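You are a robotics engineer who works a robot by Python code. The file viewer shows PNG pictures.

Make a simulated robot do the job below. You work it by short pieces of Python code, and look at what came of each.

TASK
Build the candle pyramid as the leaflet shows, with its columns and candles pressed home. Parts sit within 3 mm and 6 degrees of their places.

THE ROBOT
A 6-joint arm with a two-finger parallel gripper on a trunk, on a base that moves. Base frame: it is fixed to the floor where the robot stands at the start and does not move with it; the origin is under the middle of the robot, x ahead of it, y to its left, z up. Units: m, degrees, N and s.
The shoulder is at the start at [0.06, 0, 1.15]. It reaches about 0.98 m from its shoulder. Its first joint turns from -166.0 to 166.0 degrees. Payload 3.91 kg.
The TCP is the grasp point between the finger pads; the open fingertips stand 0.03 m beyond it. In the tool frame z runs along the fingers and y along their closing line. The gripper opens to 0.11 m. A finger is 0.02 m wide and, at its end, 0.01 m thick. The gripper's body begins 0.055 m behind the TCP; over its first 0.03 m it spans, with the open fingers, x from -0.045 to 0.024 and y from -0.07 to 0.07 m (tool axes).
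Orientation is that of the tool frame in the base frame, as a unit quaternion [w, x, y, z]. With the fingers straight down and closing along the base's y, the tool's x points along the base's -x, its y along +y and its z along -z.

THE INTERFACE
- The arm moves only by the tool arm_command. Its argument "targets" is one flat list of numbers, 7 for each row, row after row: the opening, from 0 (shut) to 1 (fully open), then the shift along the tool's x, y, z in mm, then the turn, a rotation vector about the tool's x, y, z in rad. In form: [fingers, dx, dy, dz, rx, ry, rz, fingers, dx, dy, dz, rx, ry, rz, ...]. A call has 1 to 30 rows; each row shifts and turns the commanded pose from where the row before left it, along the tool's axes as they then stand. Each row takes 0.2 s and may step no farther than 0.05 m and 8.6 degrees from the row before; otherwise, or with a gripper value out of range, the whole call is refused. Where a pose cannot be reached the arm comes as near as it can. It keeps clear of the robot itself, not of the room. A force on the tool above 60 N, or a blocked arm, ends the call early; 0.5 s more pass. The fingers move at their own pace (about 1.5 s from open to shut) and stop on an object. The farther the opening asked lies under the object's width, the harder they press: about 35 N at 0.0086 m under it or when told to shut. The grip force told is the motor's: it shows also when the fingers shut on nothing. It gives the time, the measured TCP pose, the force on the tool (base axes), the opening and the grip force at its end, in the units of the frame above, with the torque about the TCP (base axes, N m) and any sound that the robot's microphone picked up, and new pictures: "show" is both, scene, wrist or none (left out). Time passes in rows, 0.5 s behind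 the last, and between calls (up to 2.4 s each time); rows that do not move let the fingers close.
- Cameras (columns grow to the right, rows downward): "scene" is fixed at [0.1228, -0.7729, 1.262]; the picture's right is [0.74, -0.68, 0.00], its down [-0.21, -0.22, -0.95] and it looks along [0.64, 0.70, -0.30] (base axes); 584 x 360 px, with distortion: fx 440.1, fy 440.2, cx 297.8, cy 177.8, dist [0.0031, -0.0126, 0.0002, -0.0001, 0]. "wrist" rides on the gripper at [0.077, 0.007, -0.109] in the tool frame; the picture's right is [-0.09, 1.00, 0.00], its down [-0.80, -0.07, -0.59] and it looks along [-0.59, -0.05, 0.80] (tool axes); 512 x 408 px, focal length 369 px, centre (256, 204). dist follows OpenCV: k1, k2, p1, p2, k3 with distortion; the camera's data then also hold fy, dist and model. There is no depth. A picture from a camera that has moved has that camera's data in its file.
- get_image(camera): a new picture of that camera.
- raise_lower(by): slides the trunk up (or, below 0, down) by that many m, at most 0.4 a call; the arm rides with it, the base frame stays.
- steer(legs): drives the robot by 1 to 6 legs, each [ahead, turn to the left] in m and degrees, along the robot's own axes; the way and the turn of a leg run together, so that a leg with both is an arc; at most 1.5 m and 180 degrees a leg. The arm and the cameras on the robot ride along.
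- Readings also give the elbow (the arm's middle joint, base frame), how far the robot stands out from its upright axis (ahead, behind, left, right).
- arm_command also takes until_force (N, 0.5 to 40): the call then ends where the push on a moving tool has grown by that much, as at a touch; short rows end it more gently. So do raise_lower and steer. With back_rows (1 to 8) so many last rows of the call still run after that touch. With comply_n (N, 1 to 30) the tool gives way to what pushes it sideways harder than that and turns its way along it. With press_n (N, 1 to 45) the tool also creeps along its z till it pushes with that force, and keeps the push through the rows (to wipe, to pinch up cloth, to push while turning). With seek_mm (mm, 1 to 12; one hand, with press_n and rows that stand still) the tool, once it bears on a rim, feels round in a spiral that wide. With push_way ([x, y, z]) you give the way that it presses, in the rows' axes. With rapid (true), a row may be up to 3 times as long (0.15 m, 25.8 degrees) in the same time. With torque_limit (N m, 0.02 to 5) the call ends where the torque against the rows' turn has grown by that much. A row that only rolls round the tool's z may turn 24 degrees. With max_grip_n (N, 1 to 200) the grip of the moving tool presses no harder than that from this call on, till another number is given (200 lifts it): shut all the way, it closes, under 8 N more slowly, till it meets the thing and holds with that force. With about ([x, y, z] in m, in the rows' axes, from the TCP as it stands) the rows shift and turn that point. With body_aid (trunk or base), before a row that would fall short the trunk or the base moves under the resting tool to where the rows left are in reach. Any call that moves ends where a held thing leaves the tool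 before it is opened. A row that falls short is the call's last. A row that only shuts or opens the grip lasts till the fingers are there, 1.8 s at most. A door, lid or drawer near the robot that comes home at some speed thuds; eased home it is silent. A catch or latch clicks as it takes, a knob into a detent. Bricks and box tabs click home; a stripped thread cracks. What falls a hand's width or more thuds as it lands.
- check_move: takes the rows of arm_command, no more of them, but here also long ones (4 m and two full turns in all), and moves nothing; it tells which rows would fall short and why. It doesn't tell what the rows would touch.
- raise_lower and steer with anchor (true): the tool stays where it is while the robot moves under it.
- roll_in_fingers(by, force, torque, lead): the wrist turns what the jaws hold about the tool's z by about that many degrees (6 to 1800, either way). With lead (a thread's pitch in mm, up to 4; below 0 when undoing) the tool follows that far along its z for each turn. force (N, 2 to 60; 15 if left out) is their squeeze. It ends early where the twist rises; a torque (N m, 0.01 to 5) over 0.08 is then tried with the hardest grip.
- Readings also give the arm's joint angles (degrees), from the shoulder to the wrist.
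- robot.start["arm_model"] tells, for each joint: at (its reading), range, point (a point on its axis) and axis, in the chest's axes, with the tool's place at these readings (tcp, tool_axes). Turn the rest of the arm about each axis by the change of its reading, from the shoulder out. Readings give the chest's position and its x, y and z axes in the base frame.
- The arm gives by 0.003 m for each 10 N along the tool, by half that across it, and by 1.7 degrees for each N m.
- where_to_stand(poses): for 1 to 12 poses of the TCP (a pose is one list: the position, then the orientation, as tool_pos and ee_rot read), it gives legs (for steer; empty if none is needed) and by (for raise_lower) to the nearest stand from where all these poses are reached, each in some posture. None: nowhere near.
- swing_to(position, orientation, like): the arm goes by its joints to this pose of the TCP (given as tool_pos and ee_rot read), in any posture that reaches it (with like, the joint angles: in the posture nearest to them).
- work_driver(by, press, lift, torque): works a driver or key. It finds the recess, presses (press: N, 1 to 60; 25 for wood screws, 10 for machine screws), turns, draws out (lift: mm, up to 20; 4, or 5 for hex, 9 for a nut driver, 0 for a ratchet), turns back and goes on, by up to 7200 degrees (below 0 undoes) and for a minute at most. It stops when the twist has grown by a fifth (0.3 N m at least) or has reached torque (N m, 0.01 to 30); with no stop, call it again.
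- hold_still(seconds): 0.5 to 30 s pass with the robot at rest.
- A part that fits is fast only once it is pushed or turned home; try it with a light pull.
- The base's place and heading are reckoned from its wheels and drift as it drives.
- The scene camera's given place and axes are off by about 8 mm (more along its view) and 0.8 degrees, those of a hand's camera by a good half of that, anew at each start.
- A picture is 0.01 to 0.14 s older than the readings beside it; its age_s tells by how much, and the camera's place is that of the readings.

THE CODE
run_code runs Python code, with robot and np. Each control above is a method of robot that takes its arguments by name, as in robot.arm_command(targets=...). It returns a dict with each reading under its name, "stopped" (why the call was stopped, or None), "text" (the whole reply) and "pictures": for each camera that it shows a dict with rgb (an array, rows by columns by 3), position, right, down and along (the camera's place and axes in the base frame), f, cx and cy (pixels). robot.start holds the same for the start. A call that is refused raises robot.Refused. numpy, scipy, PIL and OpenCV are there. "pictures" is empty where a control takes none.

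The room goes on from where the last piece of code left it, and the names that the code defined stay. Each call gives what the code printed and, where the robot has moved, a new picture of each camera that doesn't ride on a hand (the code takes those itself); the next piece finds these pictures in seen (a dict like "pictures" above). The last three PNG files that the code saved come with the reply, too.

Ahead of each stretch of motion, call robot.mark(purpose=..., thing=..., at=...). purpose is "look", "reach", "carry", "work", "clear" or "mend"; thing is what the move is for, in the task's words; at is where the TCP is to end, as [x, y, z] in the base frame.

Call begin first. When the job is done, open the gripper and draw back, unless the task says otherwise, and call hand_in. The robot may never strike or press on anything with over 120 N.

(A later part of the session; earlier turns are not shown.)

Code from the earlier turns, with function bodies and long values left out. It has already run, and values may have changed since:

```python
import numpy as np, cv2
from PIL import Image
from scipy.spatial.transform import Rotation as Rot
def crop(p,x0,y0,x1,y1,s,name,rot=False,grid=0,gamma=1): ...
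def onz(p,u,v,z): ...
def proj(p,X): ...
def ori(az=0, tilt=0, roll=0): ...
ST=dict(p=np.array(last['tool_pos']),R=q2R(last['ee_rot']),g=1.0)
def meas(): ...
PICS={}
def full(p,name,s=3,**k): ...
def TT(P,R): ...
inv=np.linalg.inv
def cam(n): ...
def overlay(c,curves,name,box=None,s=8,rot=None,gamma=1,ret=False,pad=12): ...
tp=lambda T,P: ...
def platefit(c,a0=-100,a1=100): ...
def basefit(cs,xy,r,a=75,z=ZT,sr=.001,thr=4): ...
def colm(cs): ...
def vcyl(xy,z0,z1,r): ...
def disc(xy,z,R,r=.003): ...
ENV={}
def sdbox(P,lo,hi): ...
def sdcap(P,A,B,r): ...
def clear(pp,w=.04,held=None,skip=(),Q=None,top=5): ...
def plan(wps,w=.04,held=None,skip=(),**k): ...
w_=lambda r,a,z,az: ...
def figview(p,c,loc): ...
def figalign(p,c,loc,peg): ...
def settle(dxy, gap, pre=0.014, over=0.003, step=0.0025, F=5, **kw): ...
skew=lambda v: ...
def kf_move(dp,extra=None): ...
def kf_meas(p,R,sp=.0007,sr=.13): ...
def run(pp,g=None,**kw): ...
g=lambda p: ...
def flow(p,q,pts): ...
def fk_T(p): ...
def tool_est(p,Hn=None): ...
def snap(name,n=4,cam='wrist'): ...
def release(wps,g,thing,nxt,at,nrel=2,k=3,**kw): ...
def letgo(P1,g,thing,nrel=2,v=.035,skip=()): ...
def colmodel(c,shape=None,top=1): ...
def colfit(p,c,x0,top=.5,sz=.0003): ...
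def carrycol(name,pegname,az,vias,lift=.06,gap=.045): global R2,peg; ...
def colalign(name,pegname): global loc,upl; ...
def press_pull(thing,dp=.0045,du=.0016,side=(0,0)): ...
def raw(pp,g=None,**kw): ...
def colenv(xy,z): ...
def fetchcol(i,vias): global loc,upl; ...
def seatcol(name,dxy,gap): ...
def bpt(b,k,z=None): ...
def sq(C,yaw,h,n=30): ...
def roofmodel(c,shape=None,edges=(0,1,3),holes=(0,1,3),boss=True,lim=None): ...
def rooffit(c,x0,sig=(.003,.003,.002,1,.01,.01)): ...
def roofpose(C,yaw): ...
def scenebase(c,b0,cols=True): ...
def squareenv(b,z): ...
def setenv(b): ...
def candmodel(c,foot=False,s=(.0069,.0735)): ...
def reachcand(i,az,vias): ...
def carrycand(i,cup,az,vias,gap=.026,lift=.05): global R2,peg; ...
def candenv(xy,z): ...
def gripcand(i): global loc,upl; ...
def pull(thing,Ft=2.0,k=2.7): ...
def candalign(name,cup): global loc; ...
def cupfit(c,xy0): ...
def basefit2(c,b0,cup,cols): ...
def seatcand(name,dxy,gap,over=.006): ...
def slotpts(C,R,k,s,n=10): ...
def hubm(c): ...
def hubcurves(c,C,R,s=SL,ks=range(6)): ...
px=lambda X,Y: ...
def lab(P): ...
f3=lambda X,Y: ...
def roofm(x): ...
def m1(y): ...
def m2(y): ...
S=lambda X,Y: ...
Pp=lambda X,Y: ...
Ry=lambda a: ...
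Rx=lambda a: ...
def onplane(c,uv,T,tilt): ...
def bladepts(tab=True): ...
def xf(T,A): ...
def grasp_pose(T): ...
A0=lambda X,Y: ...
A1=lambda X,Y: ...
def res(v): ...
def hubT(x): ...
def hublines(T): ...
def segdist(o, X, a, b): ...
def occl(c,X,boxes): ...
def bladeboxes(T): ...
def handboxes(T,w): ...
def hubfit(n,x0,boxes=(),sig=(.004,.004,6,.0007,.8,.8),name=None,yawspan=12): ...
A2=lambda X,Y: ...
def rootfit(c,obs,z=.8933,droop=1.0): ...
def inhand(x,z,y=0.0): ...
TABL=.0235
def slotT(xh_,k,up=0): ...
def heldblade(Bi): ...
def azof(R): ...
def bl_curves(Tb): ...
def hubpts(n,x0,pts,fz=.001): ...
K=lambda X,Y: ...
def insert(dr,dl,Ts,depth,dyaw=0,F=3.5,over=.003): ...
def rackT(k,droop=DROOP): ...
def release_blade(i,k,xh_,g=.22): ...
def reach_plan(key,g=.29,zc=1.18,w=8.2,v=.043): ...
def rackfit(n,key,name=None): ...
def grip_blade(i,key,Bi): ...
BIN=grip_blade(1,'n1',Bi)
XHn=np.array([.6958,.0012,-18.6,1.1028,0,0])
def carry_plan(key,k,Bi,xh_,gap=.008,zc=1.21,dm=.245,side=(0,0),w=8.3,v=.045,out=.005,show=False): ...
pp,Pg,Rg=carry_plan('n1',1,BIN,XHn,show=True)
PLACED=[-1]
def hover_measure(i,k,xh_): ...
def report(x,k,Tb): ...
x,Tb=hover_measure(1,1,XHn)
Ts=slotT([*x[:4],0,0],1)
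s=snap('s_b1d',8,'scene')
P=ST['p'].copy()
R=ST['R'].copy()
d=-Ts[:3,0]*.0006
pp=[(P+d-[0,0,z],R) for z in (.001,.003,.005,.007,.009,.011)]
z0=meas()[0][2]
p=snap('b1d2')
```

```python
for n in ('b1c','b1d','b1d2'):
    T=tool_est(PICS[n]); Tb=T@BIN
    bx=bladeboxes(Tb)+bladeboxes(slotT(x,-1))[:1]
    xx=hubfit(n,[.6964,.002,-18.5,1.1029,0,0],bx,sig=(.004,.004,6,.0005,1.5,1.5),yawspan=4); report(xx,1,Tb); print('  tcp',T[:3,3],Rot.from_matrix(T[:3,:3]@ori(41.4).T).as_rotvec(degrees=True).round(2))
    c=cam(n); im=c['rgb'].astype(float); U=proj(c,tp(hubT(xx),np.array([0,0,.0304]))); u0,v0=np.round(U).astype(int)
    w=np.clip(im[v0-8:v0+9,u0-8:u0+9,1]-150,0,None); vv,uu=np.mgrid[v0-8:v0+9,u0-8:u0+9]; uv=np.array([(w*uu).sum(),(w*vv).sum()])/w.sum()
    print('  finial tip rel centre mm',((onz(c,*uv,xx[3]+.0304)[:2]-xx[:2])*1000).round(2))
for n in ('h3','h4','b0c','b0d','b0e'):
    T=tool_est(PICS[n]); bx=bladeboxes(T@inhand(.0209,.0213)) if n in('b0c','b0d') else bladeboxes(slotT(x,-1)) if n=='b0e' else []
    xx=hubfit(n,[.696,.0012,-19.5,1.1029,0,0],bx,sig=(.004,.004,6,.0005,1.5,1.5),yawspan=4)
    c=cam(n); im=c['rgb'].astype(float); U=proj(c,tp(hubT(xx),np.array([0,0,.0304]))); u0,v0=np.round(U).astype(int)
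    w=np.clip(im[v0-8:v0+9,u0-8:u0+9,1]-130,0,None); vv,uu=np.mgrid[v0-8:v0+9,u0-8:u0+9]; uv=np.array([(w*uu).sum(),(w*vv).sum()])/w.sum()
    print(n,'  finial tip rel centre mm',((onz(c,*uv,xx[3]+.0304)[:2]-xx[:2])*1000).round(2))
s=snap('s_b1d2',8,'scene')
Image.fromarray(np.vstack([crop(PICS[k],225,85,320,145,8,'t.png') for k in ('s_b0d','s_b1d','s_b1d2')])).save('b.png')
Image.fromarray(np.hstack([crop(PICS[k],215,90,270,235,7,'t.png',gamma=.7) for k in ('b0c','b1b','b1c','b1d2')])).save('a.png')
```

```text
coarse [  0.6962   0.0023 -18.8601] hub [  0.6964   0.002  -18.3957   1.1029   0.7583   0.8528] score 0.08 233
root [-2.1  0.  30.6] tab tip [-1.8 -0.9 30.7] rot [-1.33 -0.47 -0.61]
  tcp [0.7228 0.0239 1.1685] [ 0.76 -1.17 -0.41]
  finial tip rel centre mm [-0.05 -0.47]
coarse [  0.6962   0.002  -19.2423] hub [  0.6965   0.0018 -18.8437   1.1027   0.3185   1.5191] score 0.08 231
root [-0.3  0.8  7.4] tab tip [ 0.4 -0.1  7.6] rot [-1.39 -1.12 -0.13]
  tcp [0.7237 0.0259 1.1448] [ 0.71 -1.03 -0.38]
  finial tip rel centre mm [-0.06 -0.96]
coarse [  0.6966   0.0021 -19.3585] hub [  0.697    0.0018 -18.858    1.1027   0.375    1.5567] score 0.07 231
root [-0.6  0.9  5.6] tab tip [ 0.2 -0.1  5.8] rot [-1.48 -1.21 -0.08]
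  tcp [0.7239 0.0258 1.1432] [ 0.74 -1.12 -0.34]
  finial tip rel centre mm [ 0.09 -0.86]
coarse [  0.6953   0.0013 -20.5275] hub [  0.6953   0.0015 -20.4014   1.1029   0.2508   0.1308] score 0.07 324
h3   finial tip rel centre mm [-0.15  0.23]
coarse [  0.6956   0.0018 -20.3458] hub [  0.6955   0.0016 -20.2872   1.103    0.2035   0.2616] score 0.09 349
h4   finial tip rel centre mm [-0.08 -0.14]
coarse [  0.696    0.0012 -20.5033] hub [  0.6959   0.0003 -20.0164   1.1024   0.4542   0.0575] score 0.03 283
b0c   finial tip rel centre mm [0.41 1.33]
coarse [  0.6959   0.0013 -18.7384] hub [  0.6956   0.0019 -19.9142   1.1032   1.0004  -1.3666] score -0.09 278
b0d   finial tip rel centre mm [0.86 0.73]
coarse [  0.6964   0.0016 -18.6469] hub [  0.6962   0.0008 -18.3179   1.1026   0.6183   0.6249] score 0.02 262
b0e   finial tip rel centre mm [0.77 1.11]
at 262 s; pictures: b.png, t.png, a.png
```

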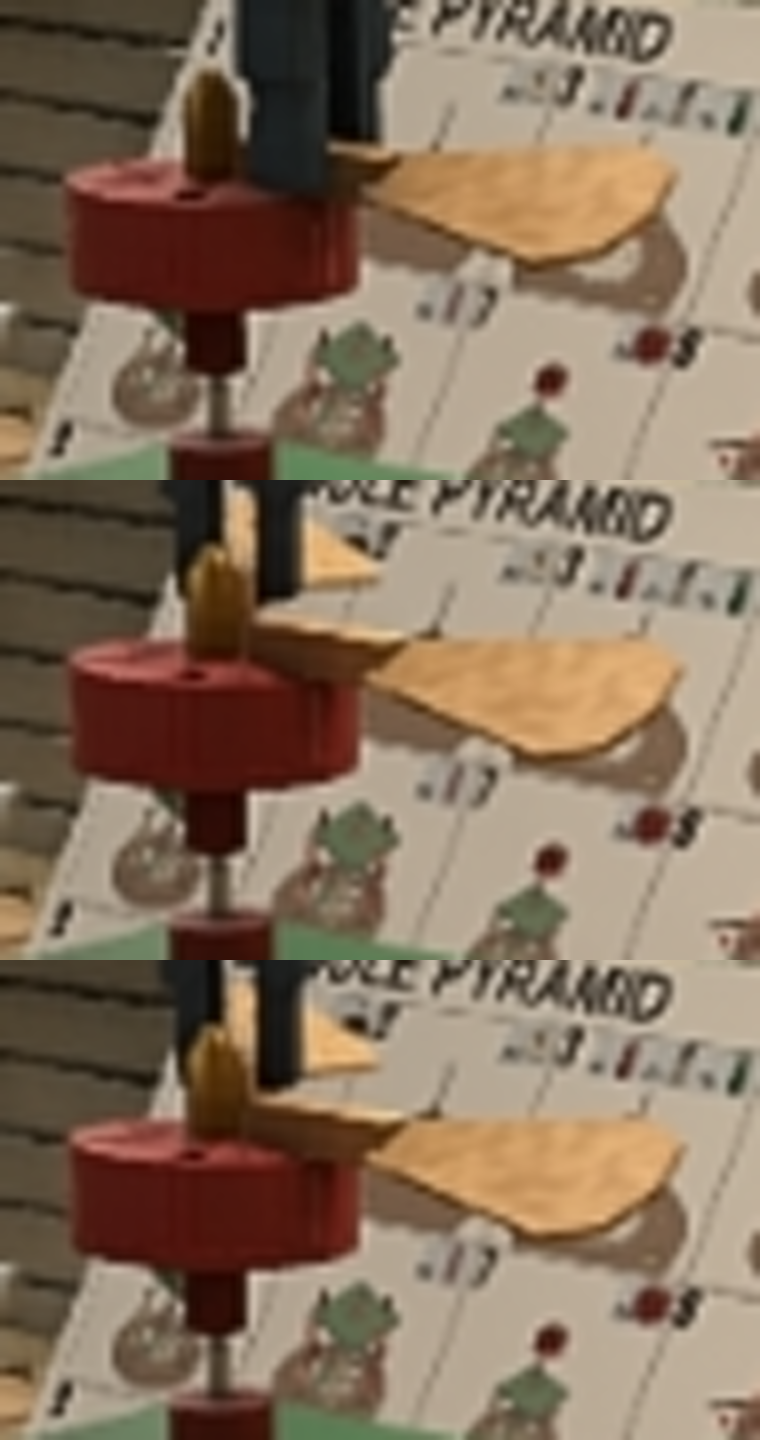

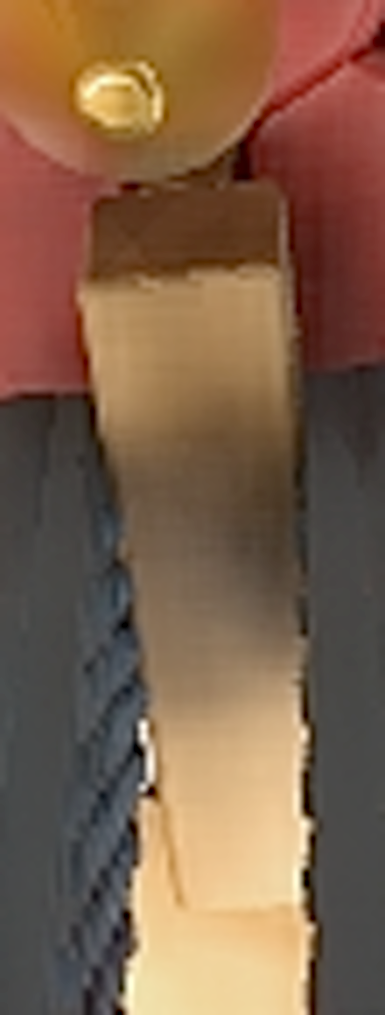

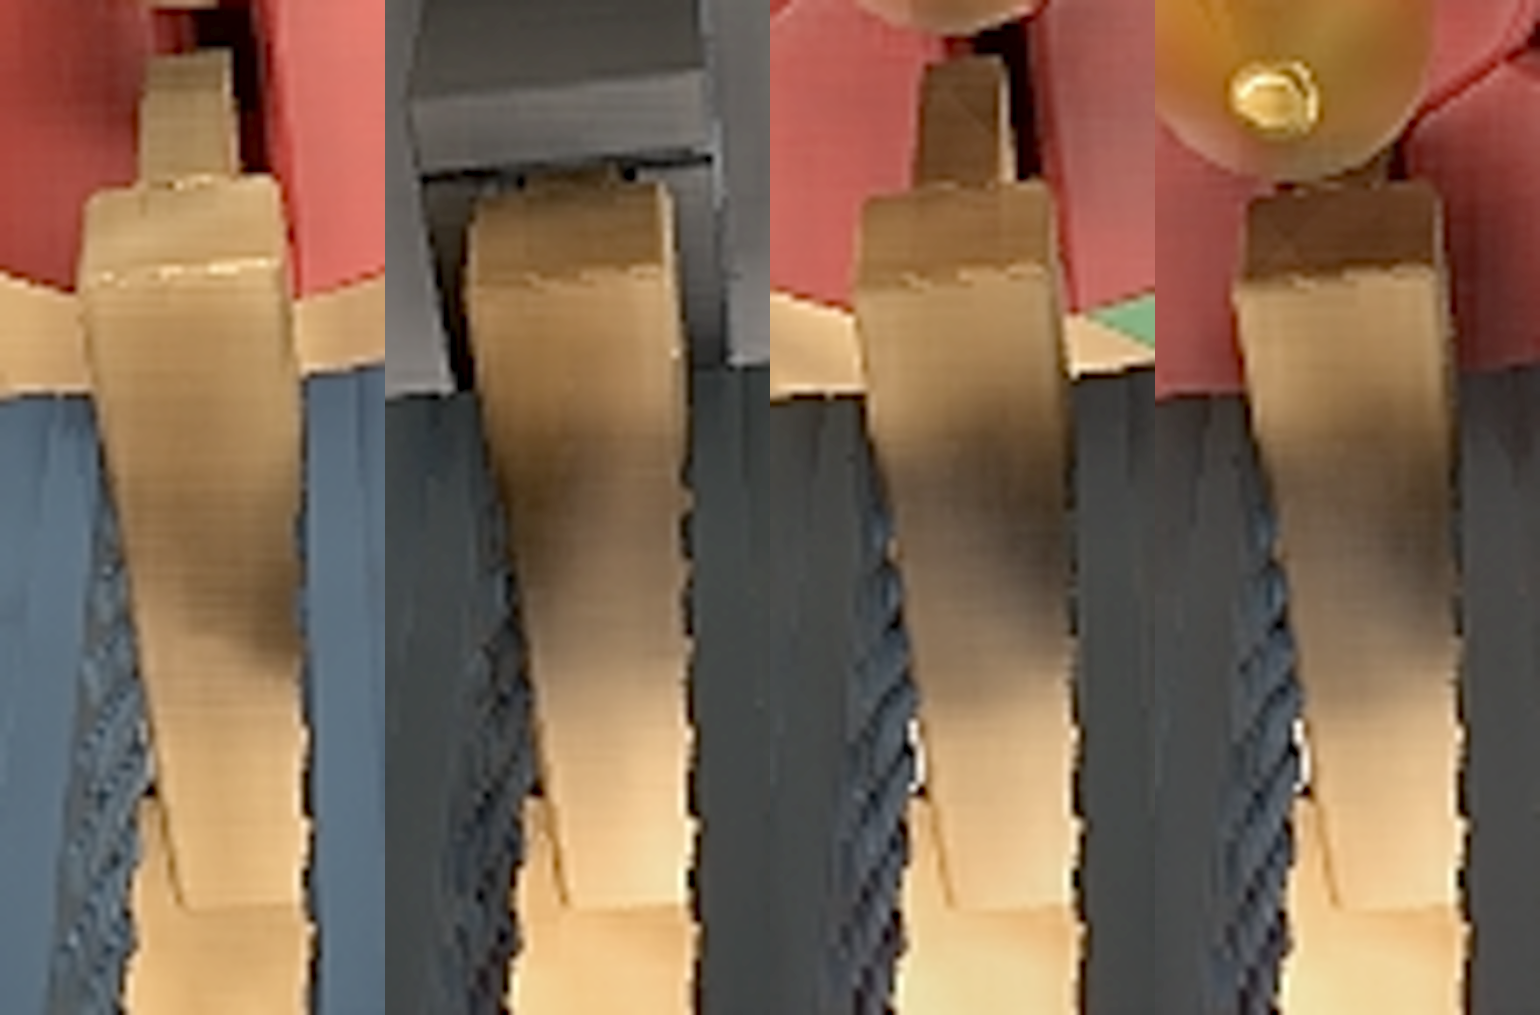

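```python
T=tool_est(PICS['b1d2']); Tb=T@BIN
xx=hubfit('b1d2',[.6964,.002,-18.5,1.1029,0,0],bladeboxes(Tb)+bladeboxes(slotT(x,-1))[:1],sig=(.004,.004,6,.0005,1.5,1.5),yawspan=4)
Ts=slotT(xx,1); piv=tp(Tb,np.array([.0085,0,-.027])).ravel()
rv=np.radians(Ts[:3,0]*1.2+Ts[:3,1]*1.0); P=ST['p'].copy(); R=ST['R'].copy()
def turned(t,z): 
    Q=Rot.from_rotvec(rv*t).as_matrix(); return (P+(Q-np.eye(3))@(T[:3,3]-piv)-Ts[:3,2]*z,Q@R)
pp=[turned(.5,0),turned(1,.0005)]+[turned(1,z) for z in (.002,.004,.006,.008,.0095)]
print(np.array([a[0] for a in pp]))
z0=meas()[0][2]; r=run(pp,until_force=4.5); print('went',z0-meas()[0][2])
p=snap('b1d3'); full(p,'a.png')
T=tool_est(p); Tb=T@BIN
xx=hubfit('b1d3',[.6964,.002,-18.5,1.1029,0,0],bladeboxes(Tb)+bladeboxes(slotT(x,-1))[:1],sig=(.004,.004,6,.0005,1.5,1.5),yawspan=4); _=report(xx,1,Tb)
```

```text
coarse [  0.6966   0.0021 -19.3585] hub [  0.697    0.0018 -18.858    1.1027   0.375    1.5567] score 0.07 231
[[0.7245 0.0256 1.143 ]
 [0.7251 0.0255 1.1424]
 [0.7251 0.0255 1.1409]
 [0.725  0.0255 1.1389]
 [0.725  0.0255 1.1369]
 [0.7249 0.0255 1.1349]
 [0.7249 0.0256 1.1334]]
t 264.1 pos [0.7247 0.0256 1.1369] err mm [-0.2  0.   3.5] rot [ 0.14 -0.21 -0.14] F [1.0, -0.4, 2.6] T [0.01, 0.01, -0.01] w 0.0109 34.9 q [ -2.5  16.5 108.4   1.3  55.3 -39.2] stop stopped in row 7: the force on the tool changed by as much as was asked; the commanded pose now lies on the row's line, as far along as the tool got
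   joints allow a turn about the tool's z of: [210.0, -130.0] | stopped in row 7: the force on the tool changed by as much as was asked; the commanded pose now lies on the row's line, as far along as the tool got
went 0.005900000000000016
coarse [  0.6963   0.0018 -18.9952] hub [  0.6967   0.0017 -18.6457   1.1027  -0.1136   1.385 ] score 0.04 233
root [-0.2  0.3 -0.2] tab tip [ 0.2  0.4 -0.1] rot [ 0.17 -0.57 -0.34]
at 264 s; pictures: scene, a.png
```

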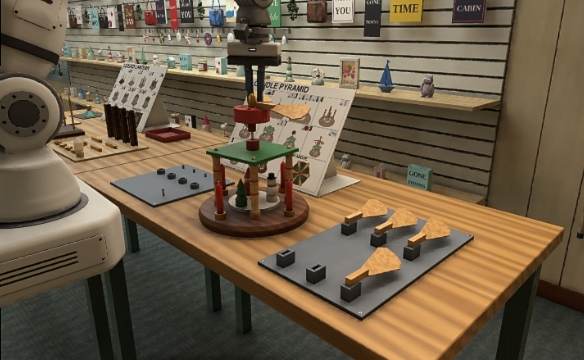

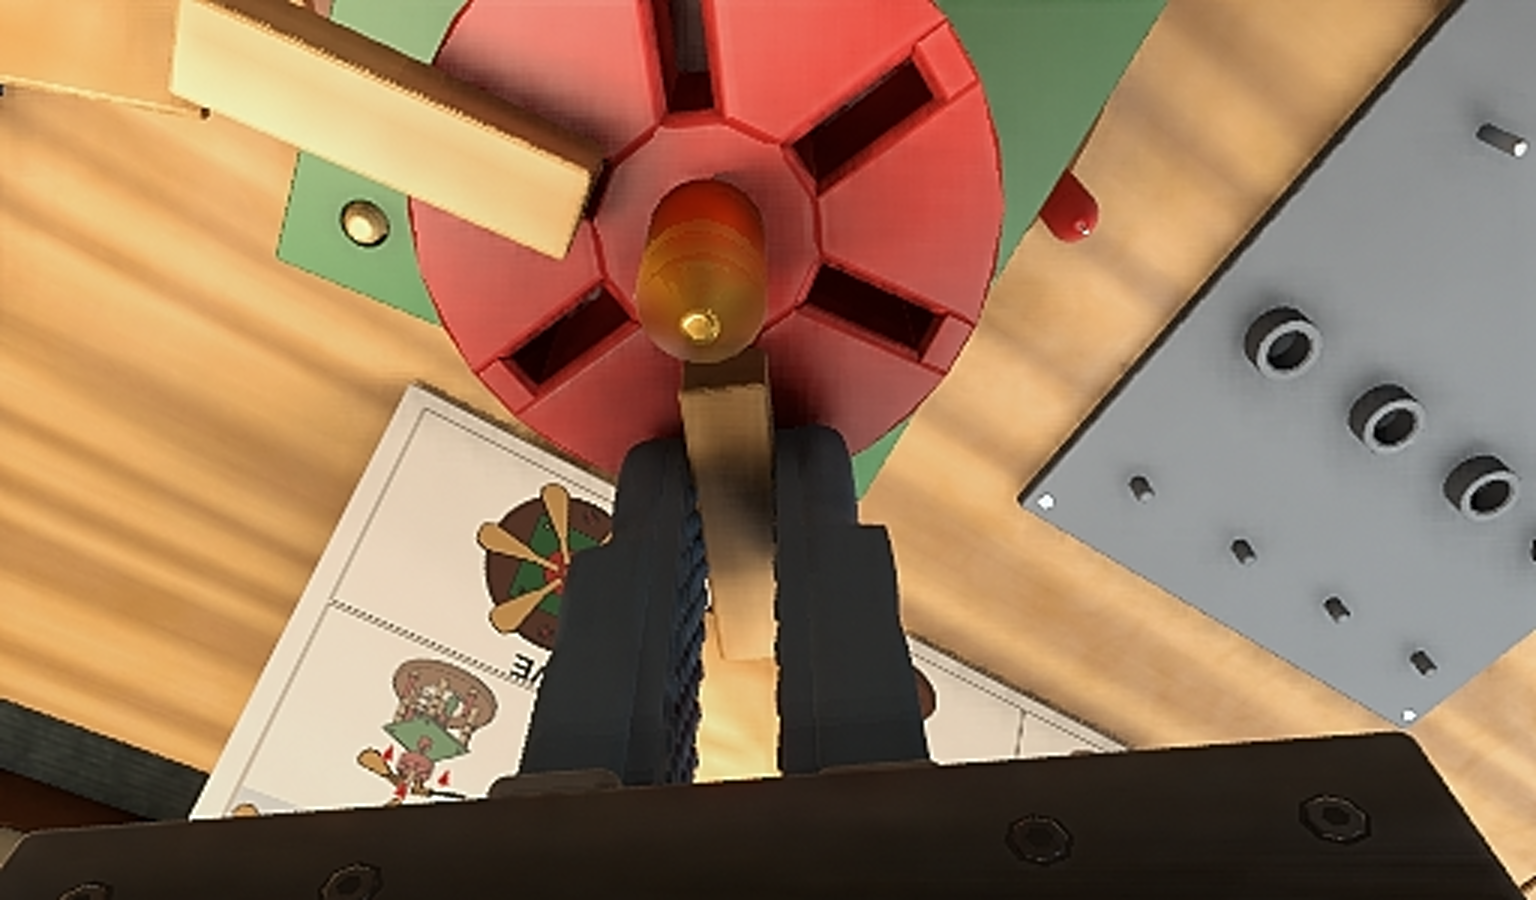

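```python
XHn=np.array([.6959,.0018,-18.7,1.1028,0,0]); PLACED=[-1,1]
ENV['rot-1']=xf(slotT(XHn,-1)@TT([0,0,0],Ry(1.5)),bladepts(False))
p=release_blade(1,1,XHn); full(p,'b.png')
xx=hubfit('b1e',XHn,[b for j in PLACED for b in bladeboxes(slotT(XHn,j))[:1]],sig=(.004,.004,6,.0005,1.5,1.5),yawspan=6)
c=cam('b1e'); overlay(c,[e for j in PLACED for e in [bl_curves(slotT(xx,j)@TT([0,0,0],Ry(1)))[i] for i in (0,1,2,3,7)]],'a.png',box=(60,0,330,190),s=5,rot=False)
pp,Pg=reach_plan('n2')
```

```text
t 265.7 pos [0.7248 0.0251 1.1761] err mm [ 0.2 -0.5 -0.9] rot [-0.38  0.18  0.01] F [0.2, 0.7, 0.1] T [-0.01, 0.02, 0.03] w 0.0238 0.1 q [ -2.6  14.3 104.8   0.8  61.5 -38.7] stop None
   joints allow a turn about the tool's z of: [210.0, -130.0]
coarse [  0.6969   0.0012 -19.1039] hub [  0.6972   0.0007 -18.7653   1.1026   1.4355   1.3866] score 0.02 208
n 16 maxerr 0.0000 max step [5. 4. 2. 0. 4. 2.] 
 min [ -3.  10. 105.  -0.  32. -53.] max [ 47.  43. 112.   1.  62. -39.] end [ 47.  43. 105.  -0.  32. -50.] min|q5| 32
clearance mm: [('tip', 'ho_n2', np.float64(9.5), 15), ('tip', 'bl_n2', np.float64(10.0), 15), ('tip', 'finial', np.float64(13.9), 1), ('finger', 'bl_n2', np.float64(16.6), 15), ('tip', 'rot-1', np.float64(30.9), 2), ('finger', 'finial', np.float64(31.9), 1)]
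at 266 s; pictures: scene, b.png, a.png
```

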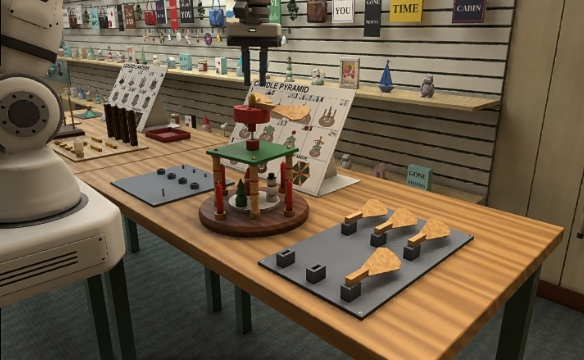

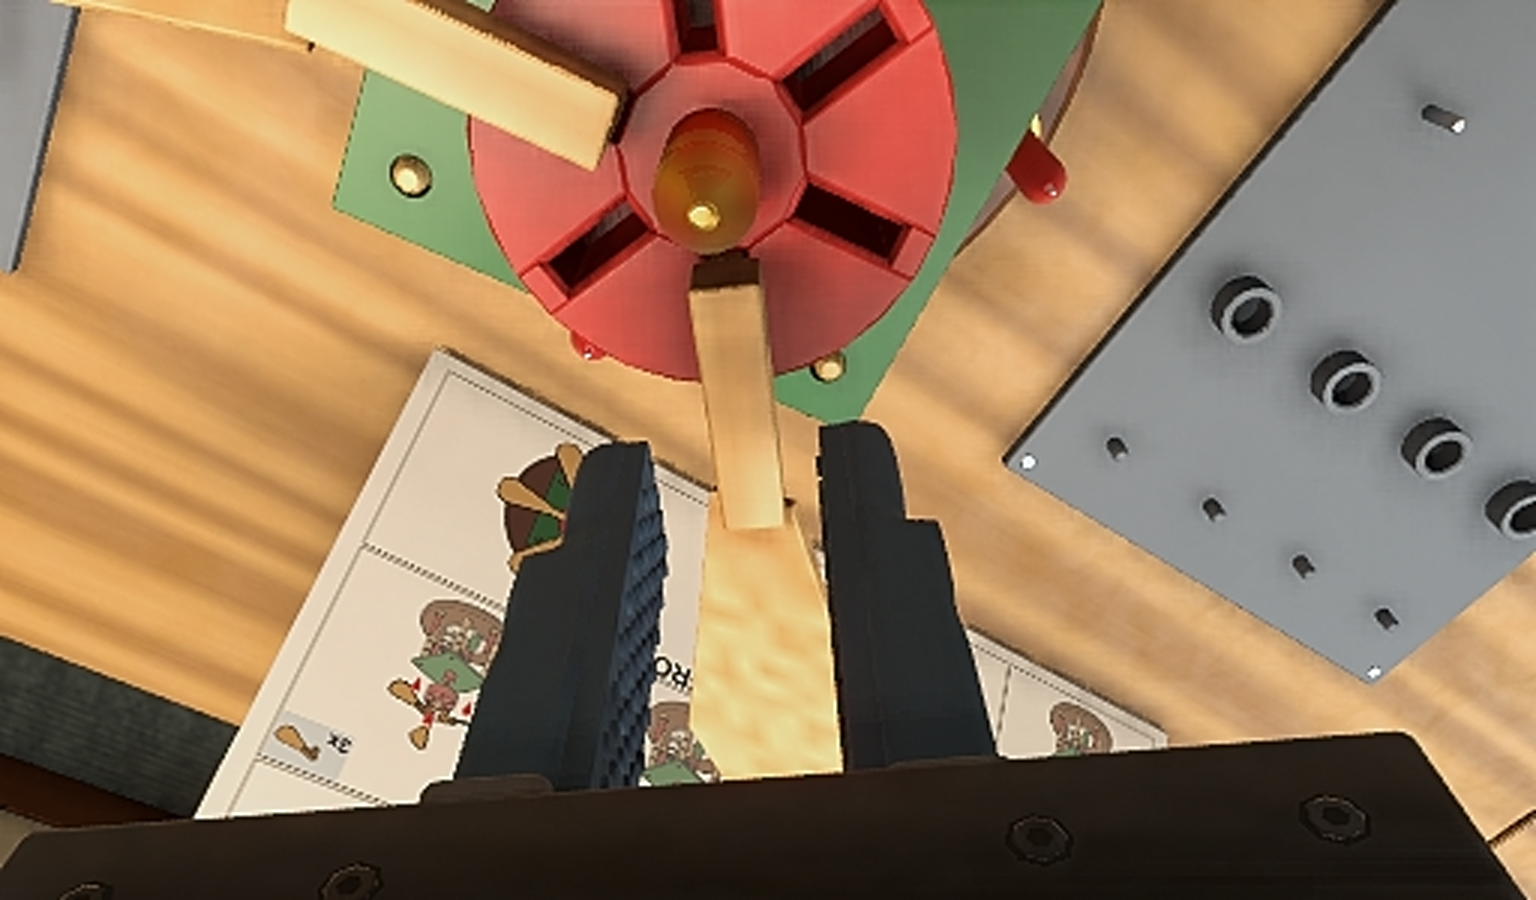

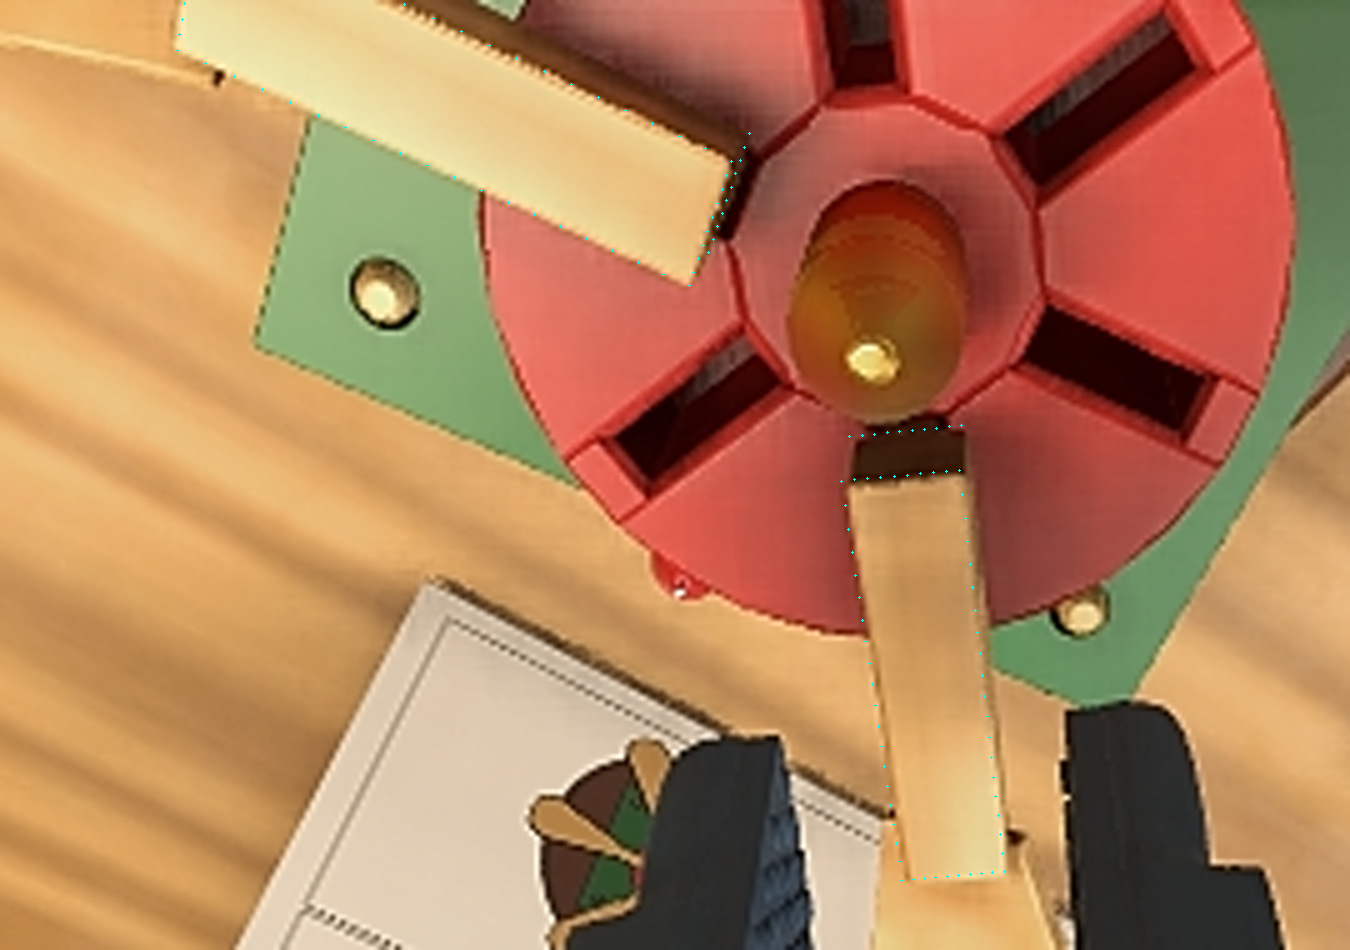

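```python
def reach_blade(i,key,**k):
    pp,Pg=reach_plan(key,**k)
    robot.mark(purpose='reach',thing='blade',at=Pg.tolist())
    r=run(pp,[ST['g']]*2+[.29]*(len(pp)-2))
    snap('b%da'%i); return rackfit('b%da'%i,key,'a.png')[0]
Bi=reach_blade(2,'n2',zc=1.19)
```

```text
n 16 maxerr 0.0000 max step [5. 5. 2. 0. 4. 2.] 
 min [ -3.   9. 105.  -0.  32. -53.] max [ 47.  43. 111.   1.  62. -39.] end [ 47.  43. 105.  -0.  32. -50.] min|q5| 32
clearance mm: [('tip', 'ho_n2', np.float64(9.5), 15), ('tip', 'bl_n2', np.float64(10.0), 15), ('tip', 'finial', np.float64(15.5), 1), ('finger', 'bl_n2', np.float64(16.6), 15), ('finger', 'finial', np.float64(33.3), 1), ('tip', 'rot-1', np.float64(35.2), 2)]
t 269.3 pos [ 0.6108 -0.3847  0.9153] err mm [-0.3  0.1  0.3] rot [0.34 0.12 0.32] F [-0.1, -1.0, 0.2] T [-0.02, -0.02, 0.02] w 0.0316 0.1 q [ 47.1  43.3 104.9   0.   32.1 -50.5] stop None
   joints allow a turn about the tool's z of: [220.0, -120.0]
fit [ 0.5899 -0.3859  3.5006  0.8933] sd [0.     0.     0.1122 0.    ] n 84 med px 0.20
root in tool mm [20.6  0.9 21.9] yaw -0.03
at 269 s; pictures: scene, a.png
```

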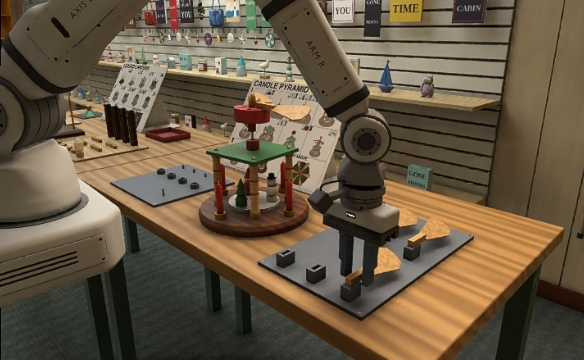

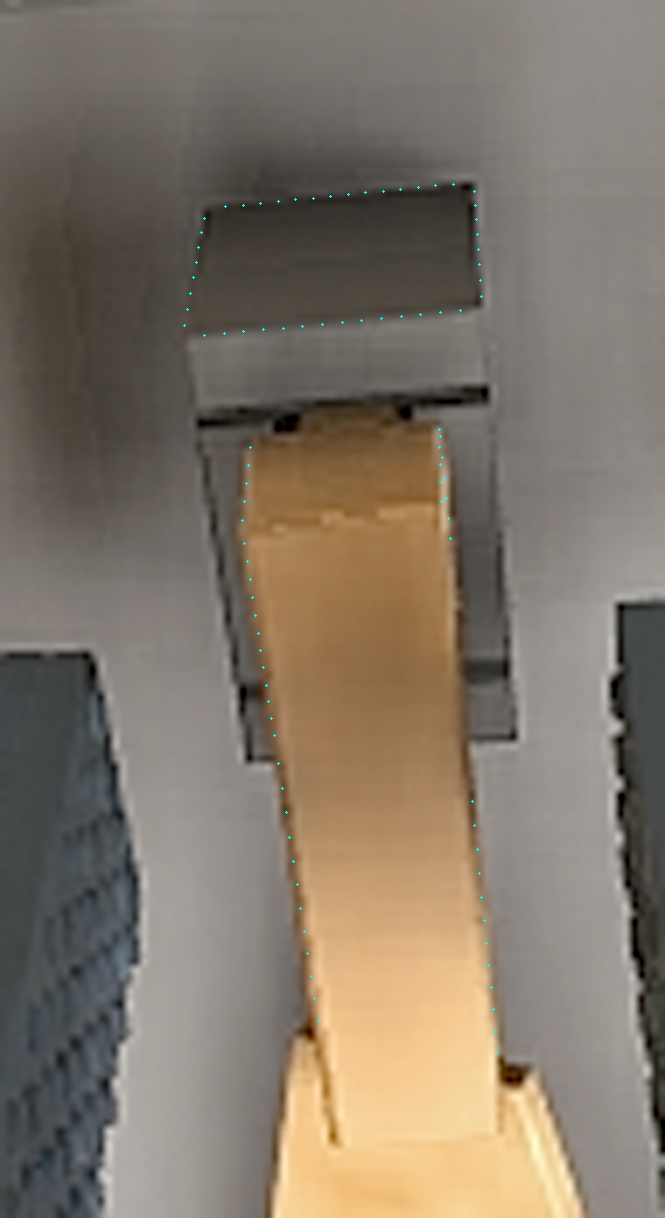

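```python
BIN=grip_blade(2,'n2',Bi)
XHt=np.array([.6963,.0014,-18.7,1.1028,.3,.5])
pp,Pg,Rg=carry_plan('n2',3,BIN,XHt,show=True)
```

```text
t 270.2 pos [ 0.6114 -0.3844  0.9145] err mm [0.3 0.  0. ] rot [0.11 0.02 0.19] F [0.8, 0.6, 0.5] T [0.01, 0.02, 0.0] w 0.0106 35.0 q [ 47.   43.4 104.9   0.   32.  -50.4] stop None
   mean force: [0.01, 0.3, -0.42] | joints allow a turn about the tool's z of: [220.0, -120.0]
fit [ 0.5899 -0.3859  2.571   0.8933] sd [0.     0.     0.317  0.0001] n 63 med px 0.31
root in tool mm [21.2  0.1 21.1] yaw -0.92
n 23 maxerr 0.0000 max step [4. 4. 2. 0. 3. 7.] 
 min [  -1.    4.  105.   -0.   32. -160.] max [ 47.  43. 116.   1.  65. -50.] end [  -1.    7.  116.    1.   59. -160.] min|q5| 32
clearance mm: [('held0', 'finial', np.float64(7.2), 20), ('held1', 'hub', np.float64(8.8), 20), ('held2', 'finial', np.float64(10.5), 20), ('held1', 'finial', np.float64(21.0), 19), ('tip', 'finial', np.float64(22.0), 20), ('finger', 'finial', np.float64(32.9), 20), ('held6', 'rot-1', np.float64(33.5), 7), ('held4', 'rot-1', np.float64(40.3), 7)]
[[  0.6112  -0.3845   0.9324   3.4075]
 [  0.6119  -0.3812   0.9636   5.2391]
 [  0.6146  -0.3685   0.9899  12.4037]
 [  0.6179  -0.3538   1.0133  20.6843]
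 [  0.6211  -0.3391   1.0367  28.9648]
 [  0.6243  -0.3243   1.0601  37.2451]
 [  0.6275  -0.3096   1.0835  45.5253]
 [  0.6307  -0.2949   1.1069  53.8055]
 [  0.6339  -0.2802   1.1303  62.0857]
 [  0.6371  -0.2654   1.1537  70.3661]
 [  0.6403  -0.2507   1.1771  78.6466]
 [  0.6431  -0.233    1.1954  86.9275]
 [  0.6448  -0.2068   1.1995  95.2087]
 [  0.6463  -0.1791   1.2008 103.4903]
 [  0.6478  -0.1513   1.2021 111.7724]
 [  0.6493  -0.1235   1.2034 120.055 ]
 [  0.6508  -0.0958   1.2047 128.338 ]
 [  0.6523  -0.068    1.2061 136.6214]
 [  0.6538  -0.0402   1.2074 144.9051]
 [  0.6553  -0.0125   1.2087 153.1892]
 [  0.6575   0.0099   1.2016 159.9439]
 [  0.6602   0.0136   1.1801 161.3029]
 [  0.6615   0.0131   1.169  161.3029]]
at 270 s; pictures: scene, a.png
```

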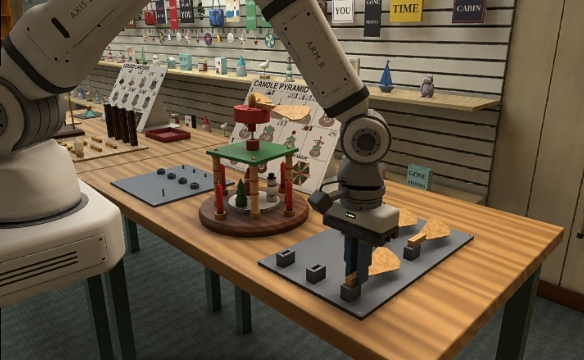

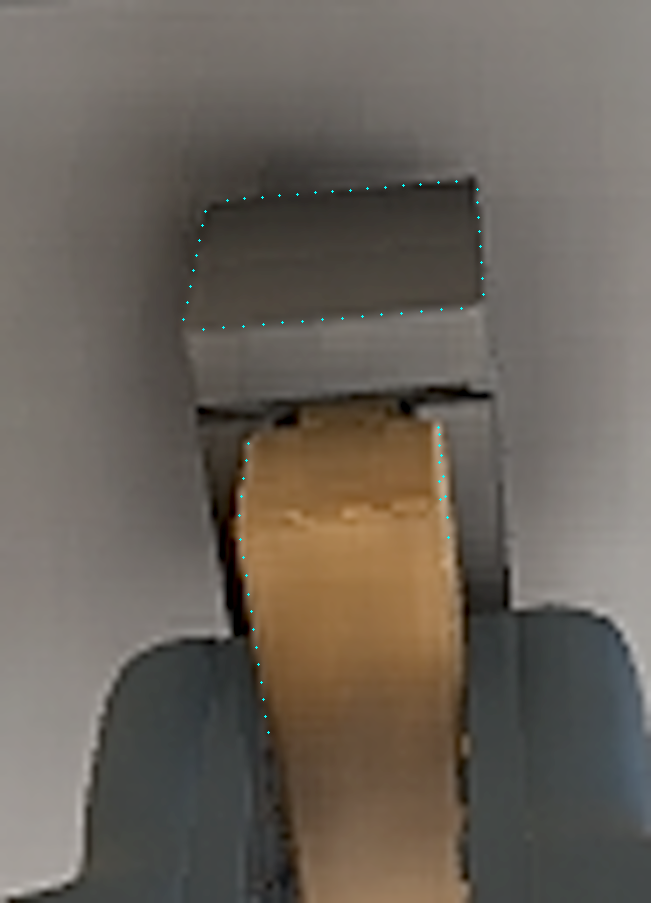

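```python
def hover_measure(i,k,xh_):
    n='b%dc'%i; p=snap(n); c=cam(n); T=tool_est(p); Tb=T@BIN
    bx=bladeboxes(Tb)+[b for j in PLACED for b in bladeboxes(slotT(xh_,j))[:1]]
    x=hubfit(n,xh_,bx,sig=(.004,.004,6,.0005,1.5,1.5),yawspan=8)
    Ls=hublines(hubT(x))
    overlay(c,[l[::2] for l in Ls]+bl_curves(Tb)+[e for j in PLACED for e in [bl_curves(slotT(x,j)@TT([0,0,0],Ry(1)))[i] for i in (0,2,3)]],'b.png',box=(150,0,330,140),s=8,rot=False,gamma=.8)
    full(p,'a.png'); report(x,k,Tb); return x,Tb
robot.mark(purpose='carry',thing='blade',at=(Pg-[0,0,TABL+.008]).tolist())
r=run(pp,0); del ENV['bl_n2']
x,Tb=hover_measure(2,3,np.array([.697,.001,-18.7,1.1028,.7,1.2]))
```

```text
t 275.3 pos [0.6622 0.013  1.1686] err mm [ 0.7 -0.1 -0.4] rot [-0.07 -0.19  0.06] F [0.4, -1.2, -0.3] T [0.01, 0.0, 0.0] w 0.0106 34.6 q [  -1.4    6.9  116.1    0.7   58.4 -160.3] stop None
   joints allow a turn about the tool's z of: [330.0, -10.0]
coarse [  0.6958   0.0007 -18.6727] hub [  0.6957   0.0008 -18.5341   1.1029   0.021    0.9553] score -0.05 182
root [-0.8 -0.7 30.4] tab tip [-1.1 -1.  30.3] rot [-0.38  0.48 -0.07]
at 275 s; pictures: scene, b.png, a.png
```

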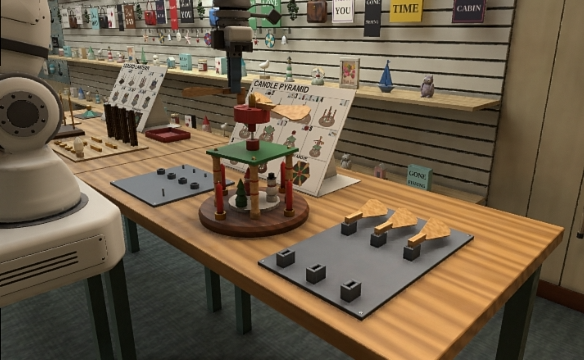

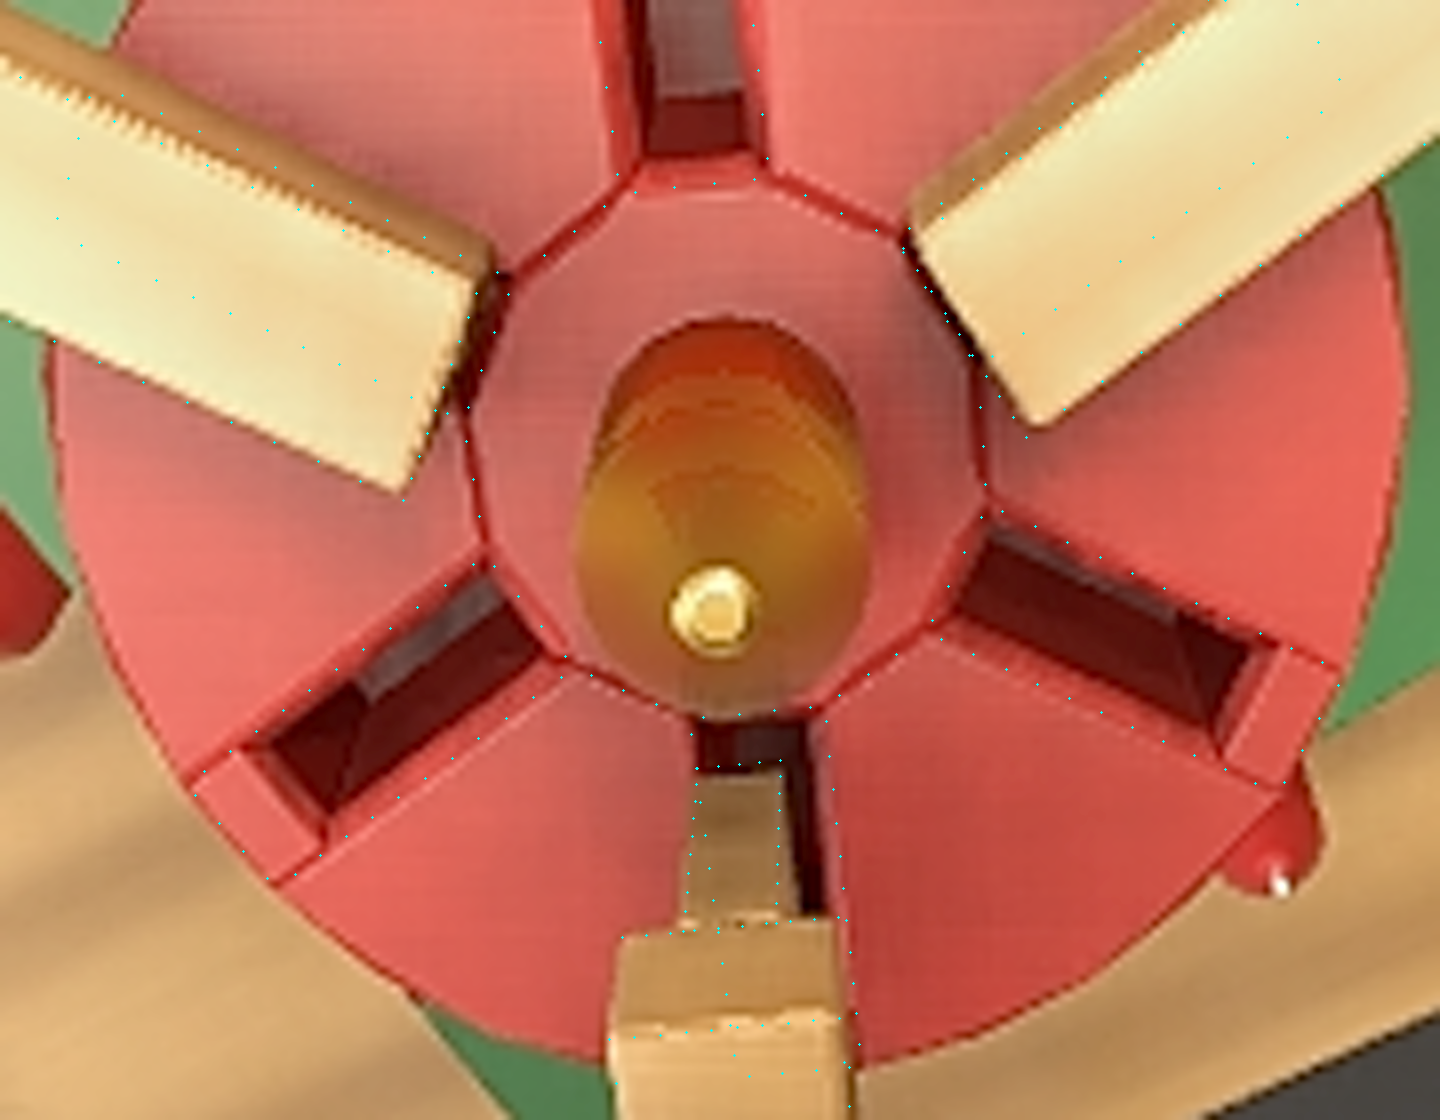

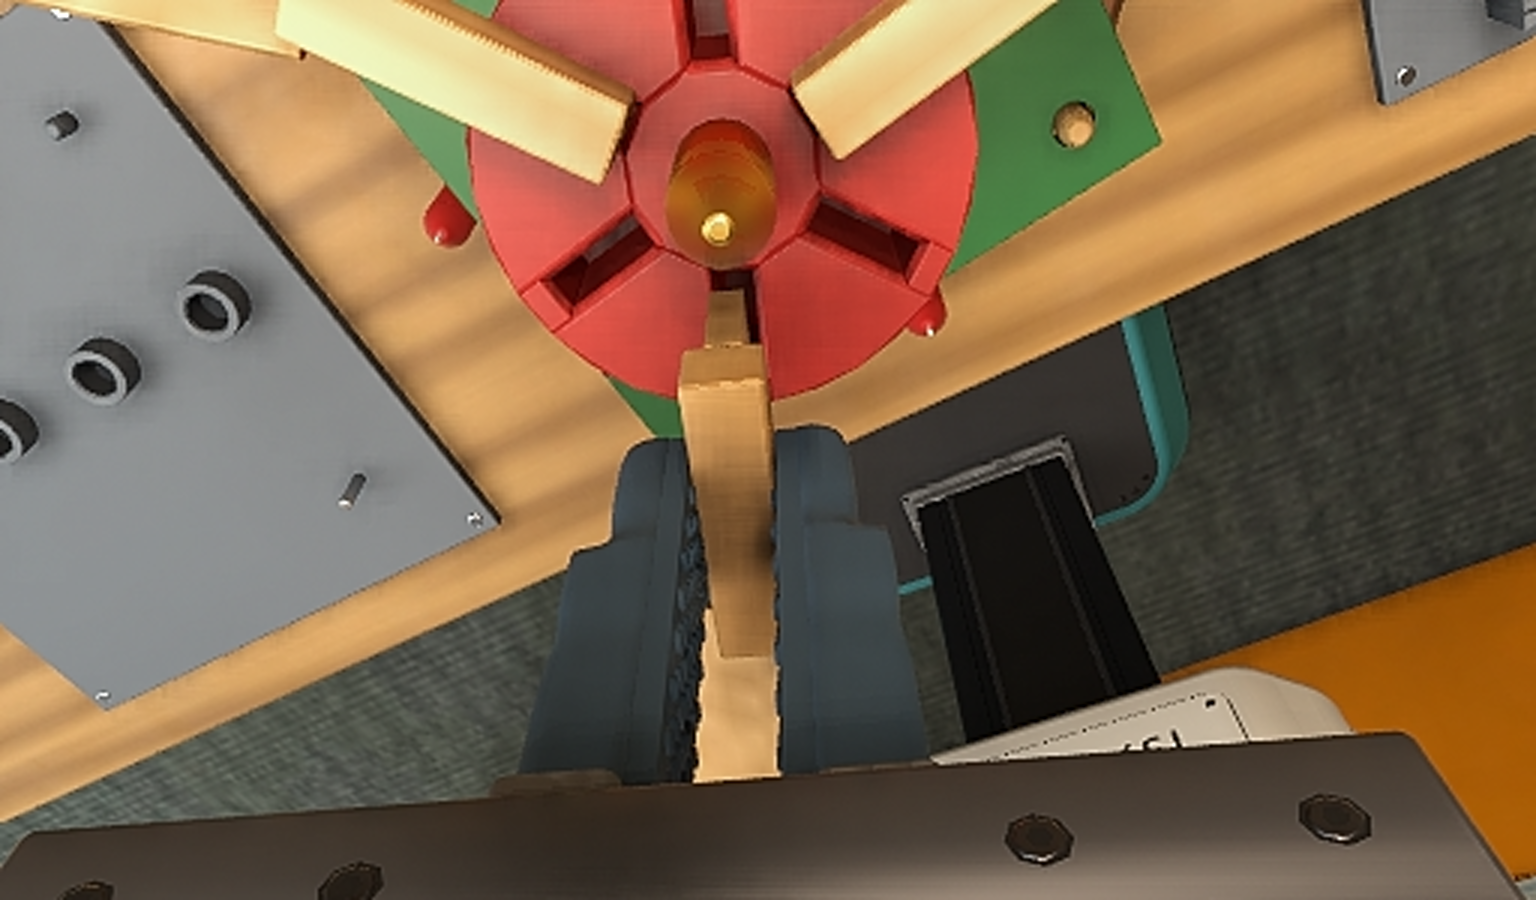

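```python
def after_insert(i,k,x,tag='d'):
    n='b%d%s'%(i,tag); p=snap(n); full(p,'a.png'); Tb=tool_est(p)@BIN
    xx=hubfit(n,x,bladeboxes(Tb)+[b for j in PLACED for b in bladeboxes(slotT(x,j))[:1]],sig=(.004,.004,6,.0005,1.5,1.5),yawspan=6); report(xx,k,Tb); return xx,Tb
Ts=slotT([*x[:4],0,.4],3)
r=insert(.0014,.0010,Ts,.0312,F=5)
xx,Tb=after_insert(2,3,x)
```

```text
t 278.2 pos [0.6579 0.0124 1.137 ] err mm [-2.2 -0.2  2.8] rot [-0.15 -0.12  0.14] F [-1.0, -0.1, 0.6] T [0.0, 0.04, -0.05] w 0.0106 34.8 q [  -1.4    8.9  119.     0.6   53.4 -160.3] stop stopped in row 11: the force on the tool changed by as much as was asked; the commanded pose now lies on the row's line, as far along as the tool got
   joints allow a turn about the tool's z of: [330.0, -10.0] | stopped in row 11: the force on the tool changed by as much as was asked; the commanded pose now lies on the row's line, as far along as the tool got
went 0.0316 of 0.0312
coarse [  0.6951   0.0007 -18.4721] hub [  0.6946   0.0008 -18.583    1.1028  -0.5452  -0.2899] score 0.01 174
root [-0.5  0.1 -0.5] tab tip [ 0.  -0.1 -0.3] rot [-0.43 -0.8   0.03]
at 278 s; pictures: scene, a.png
```

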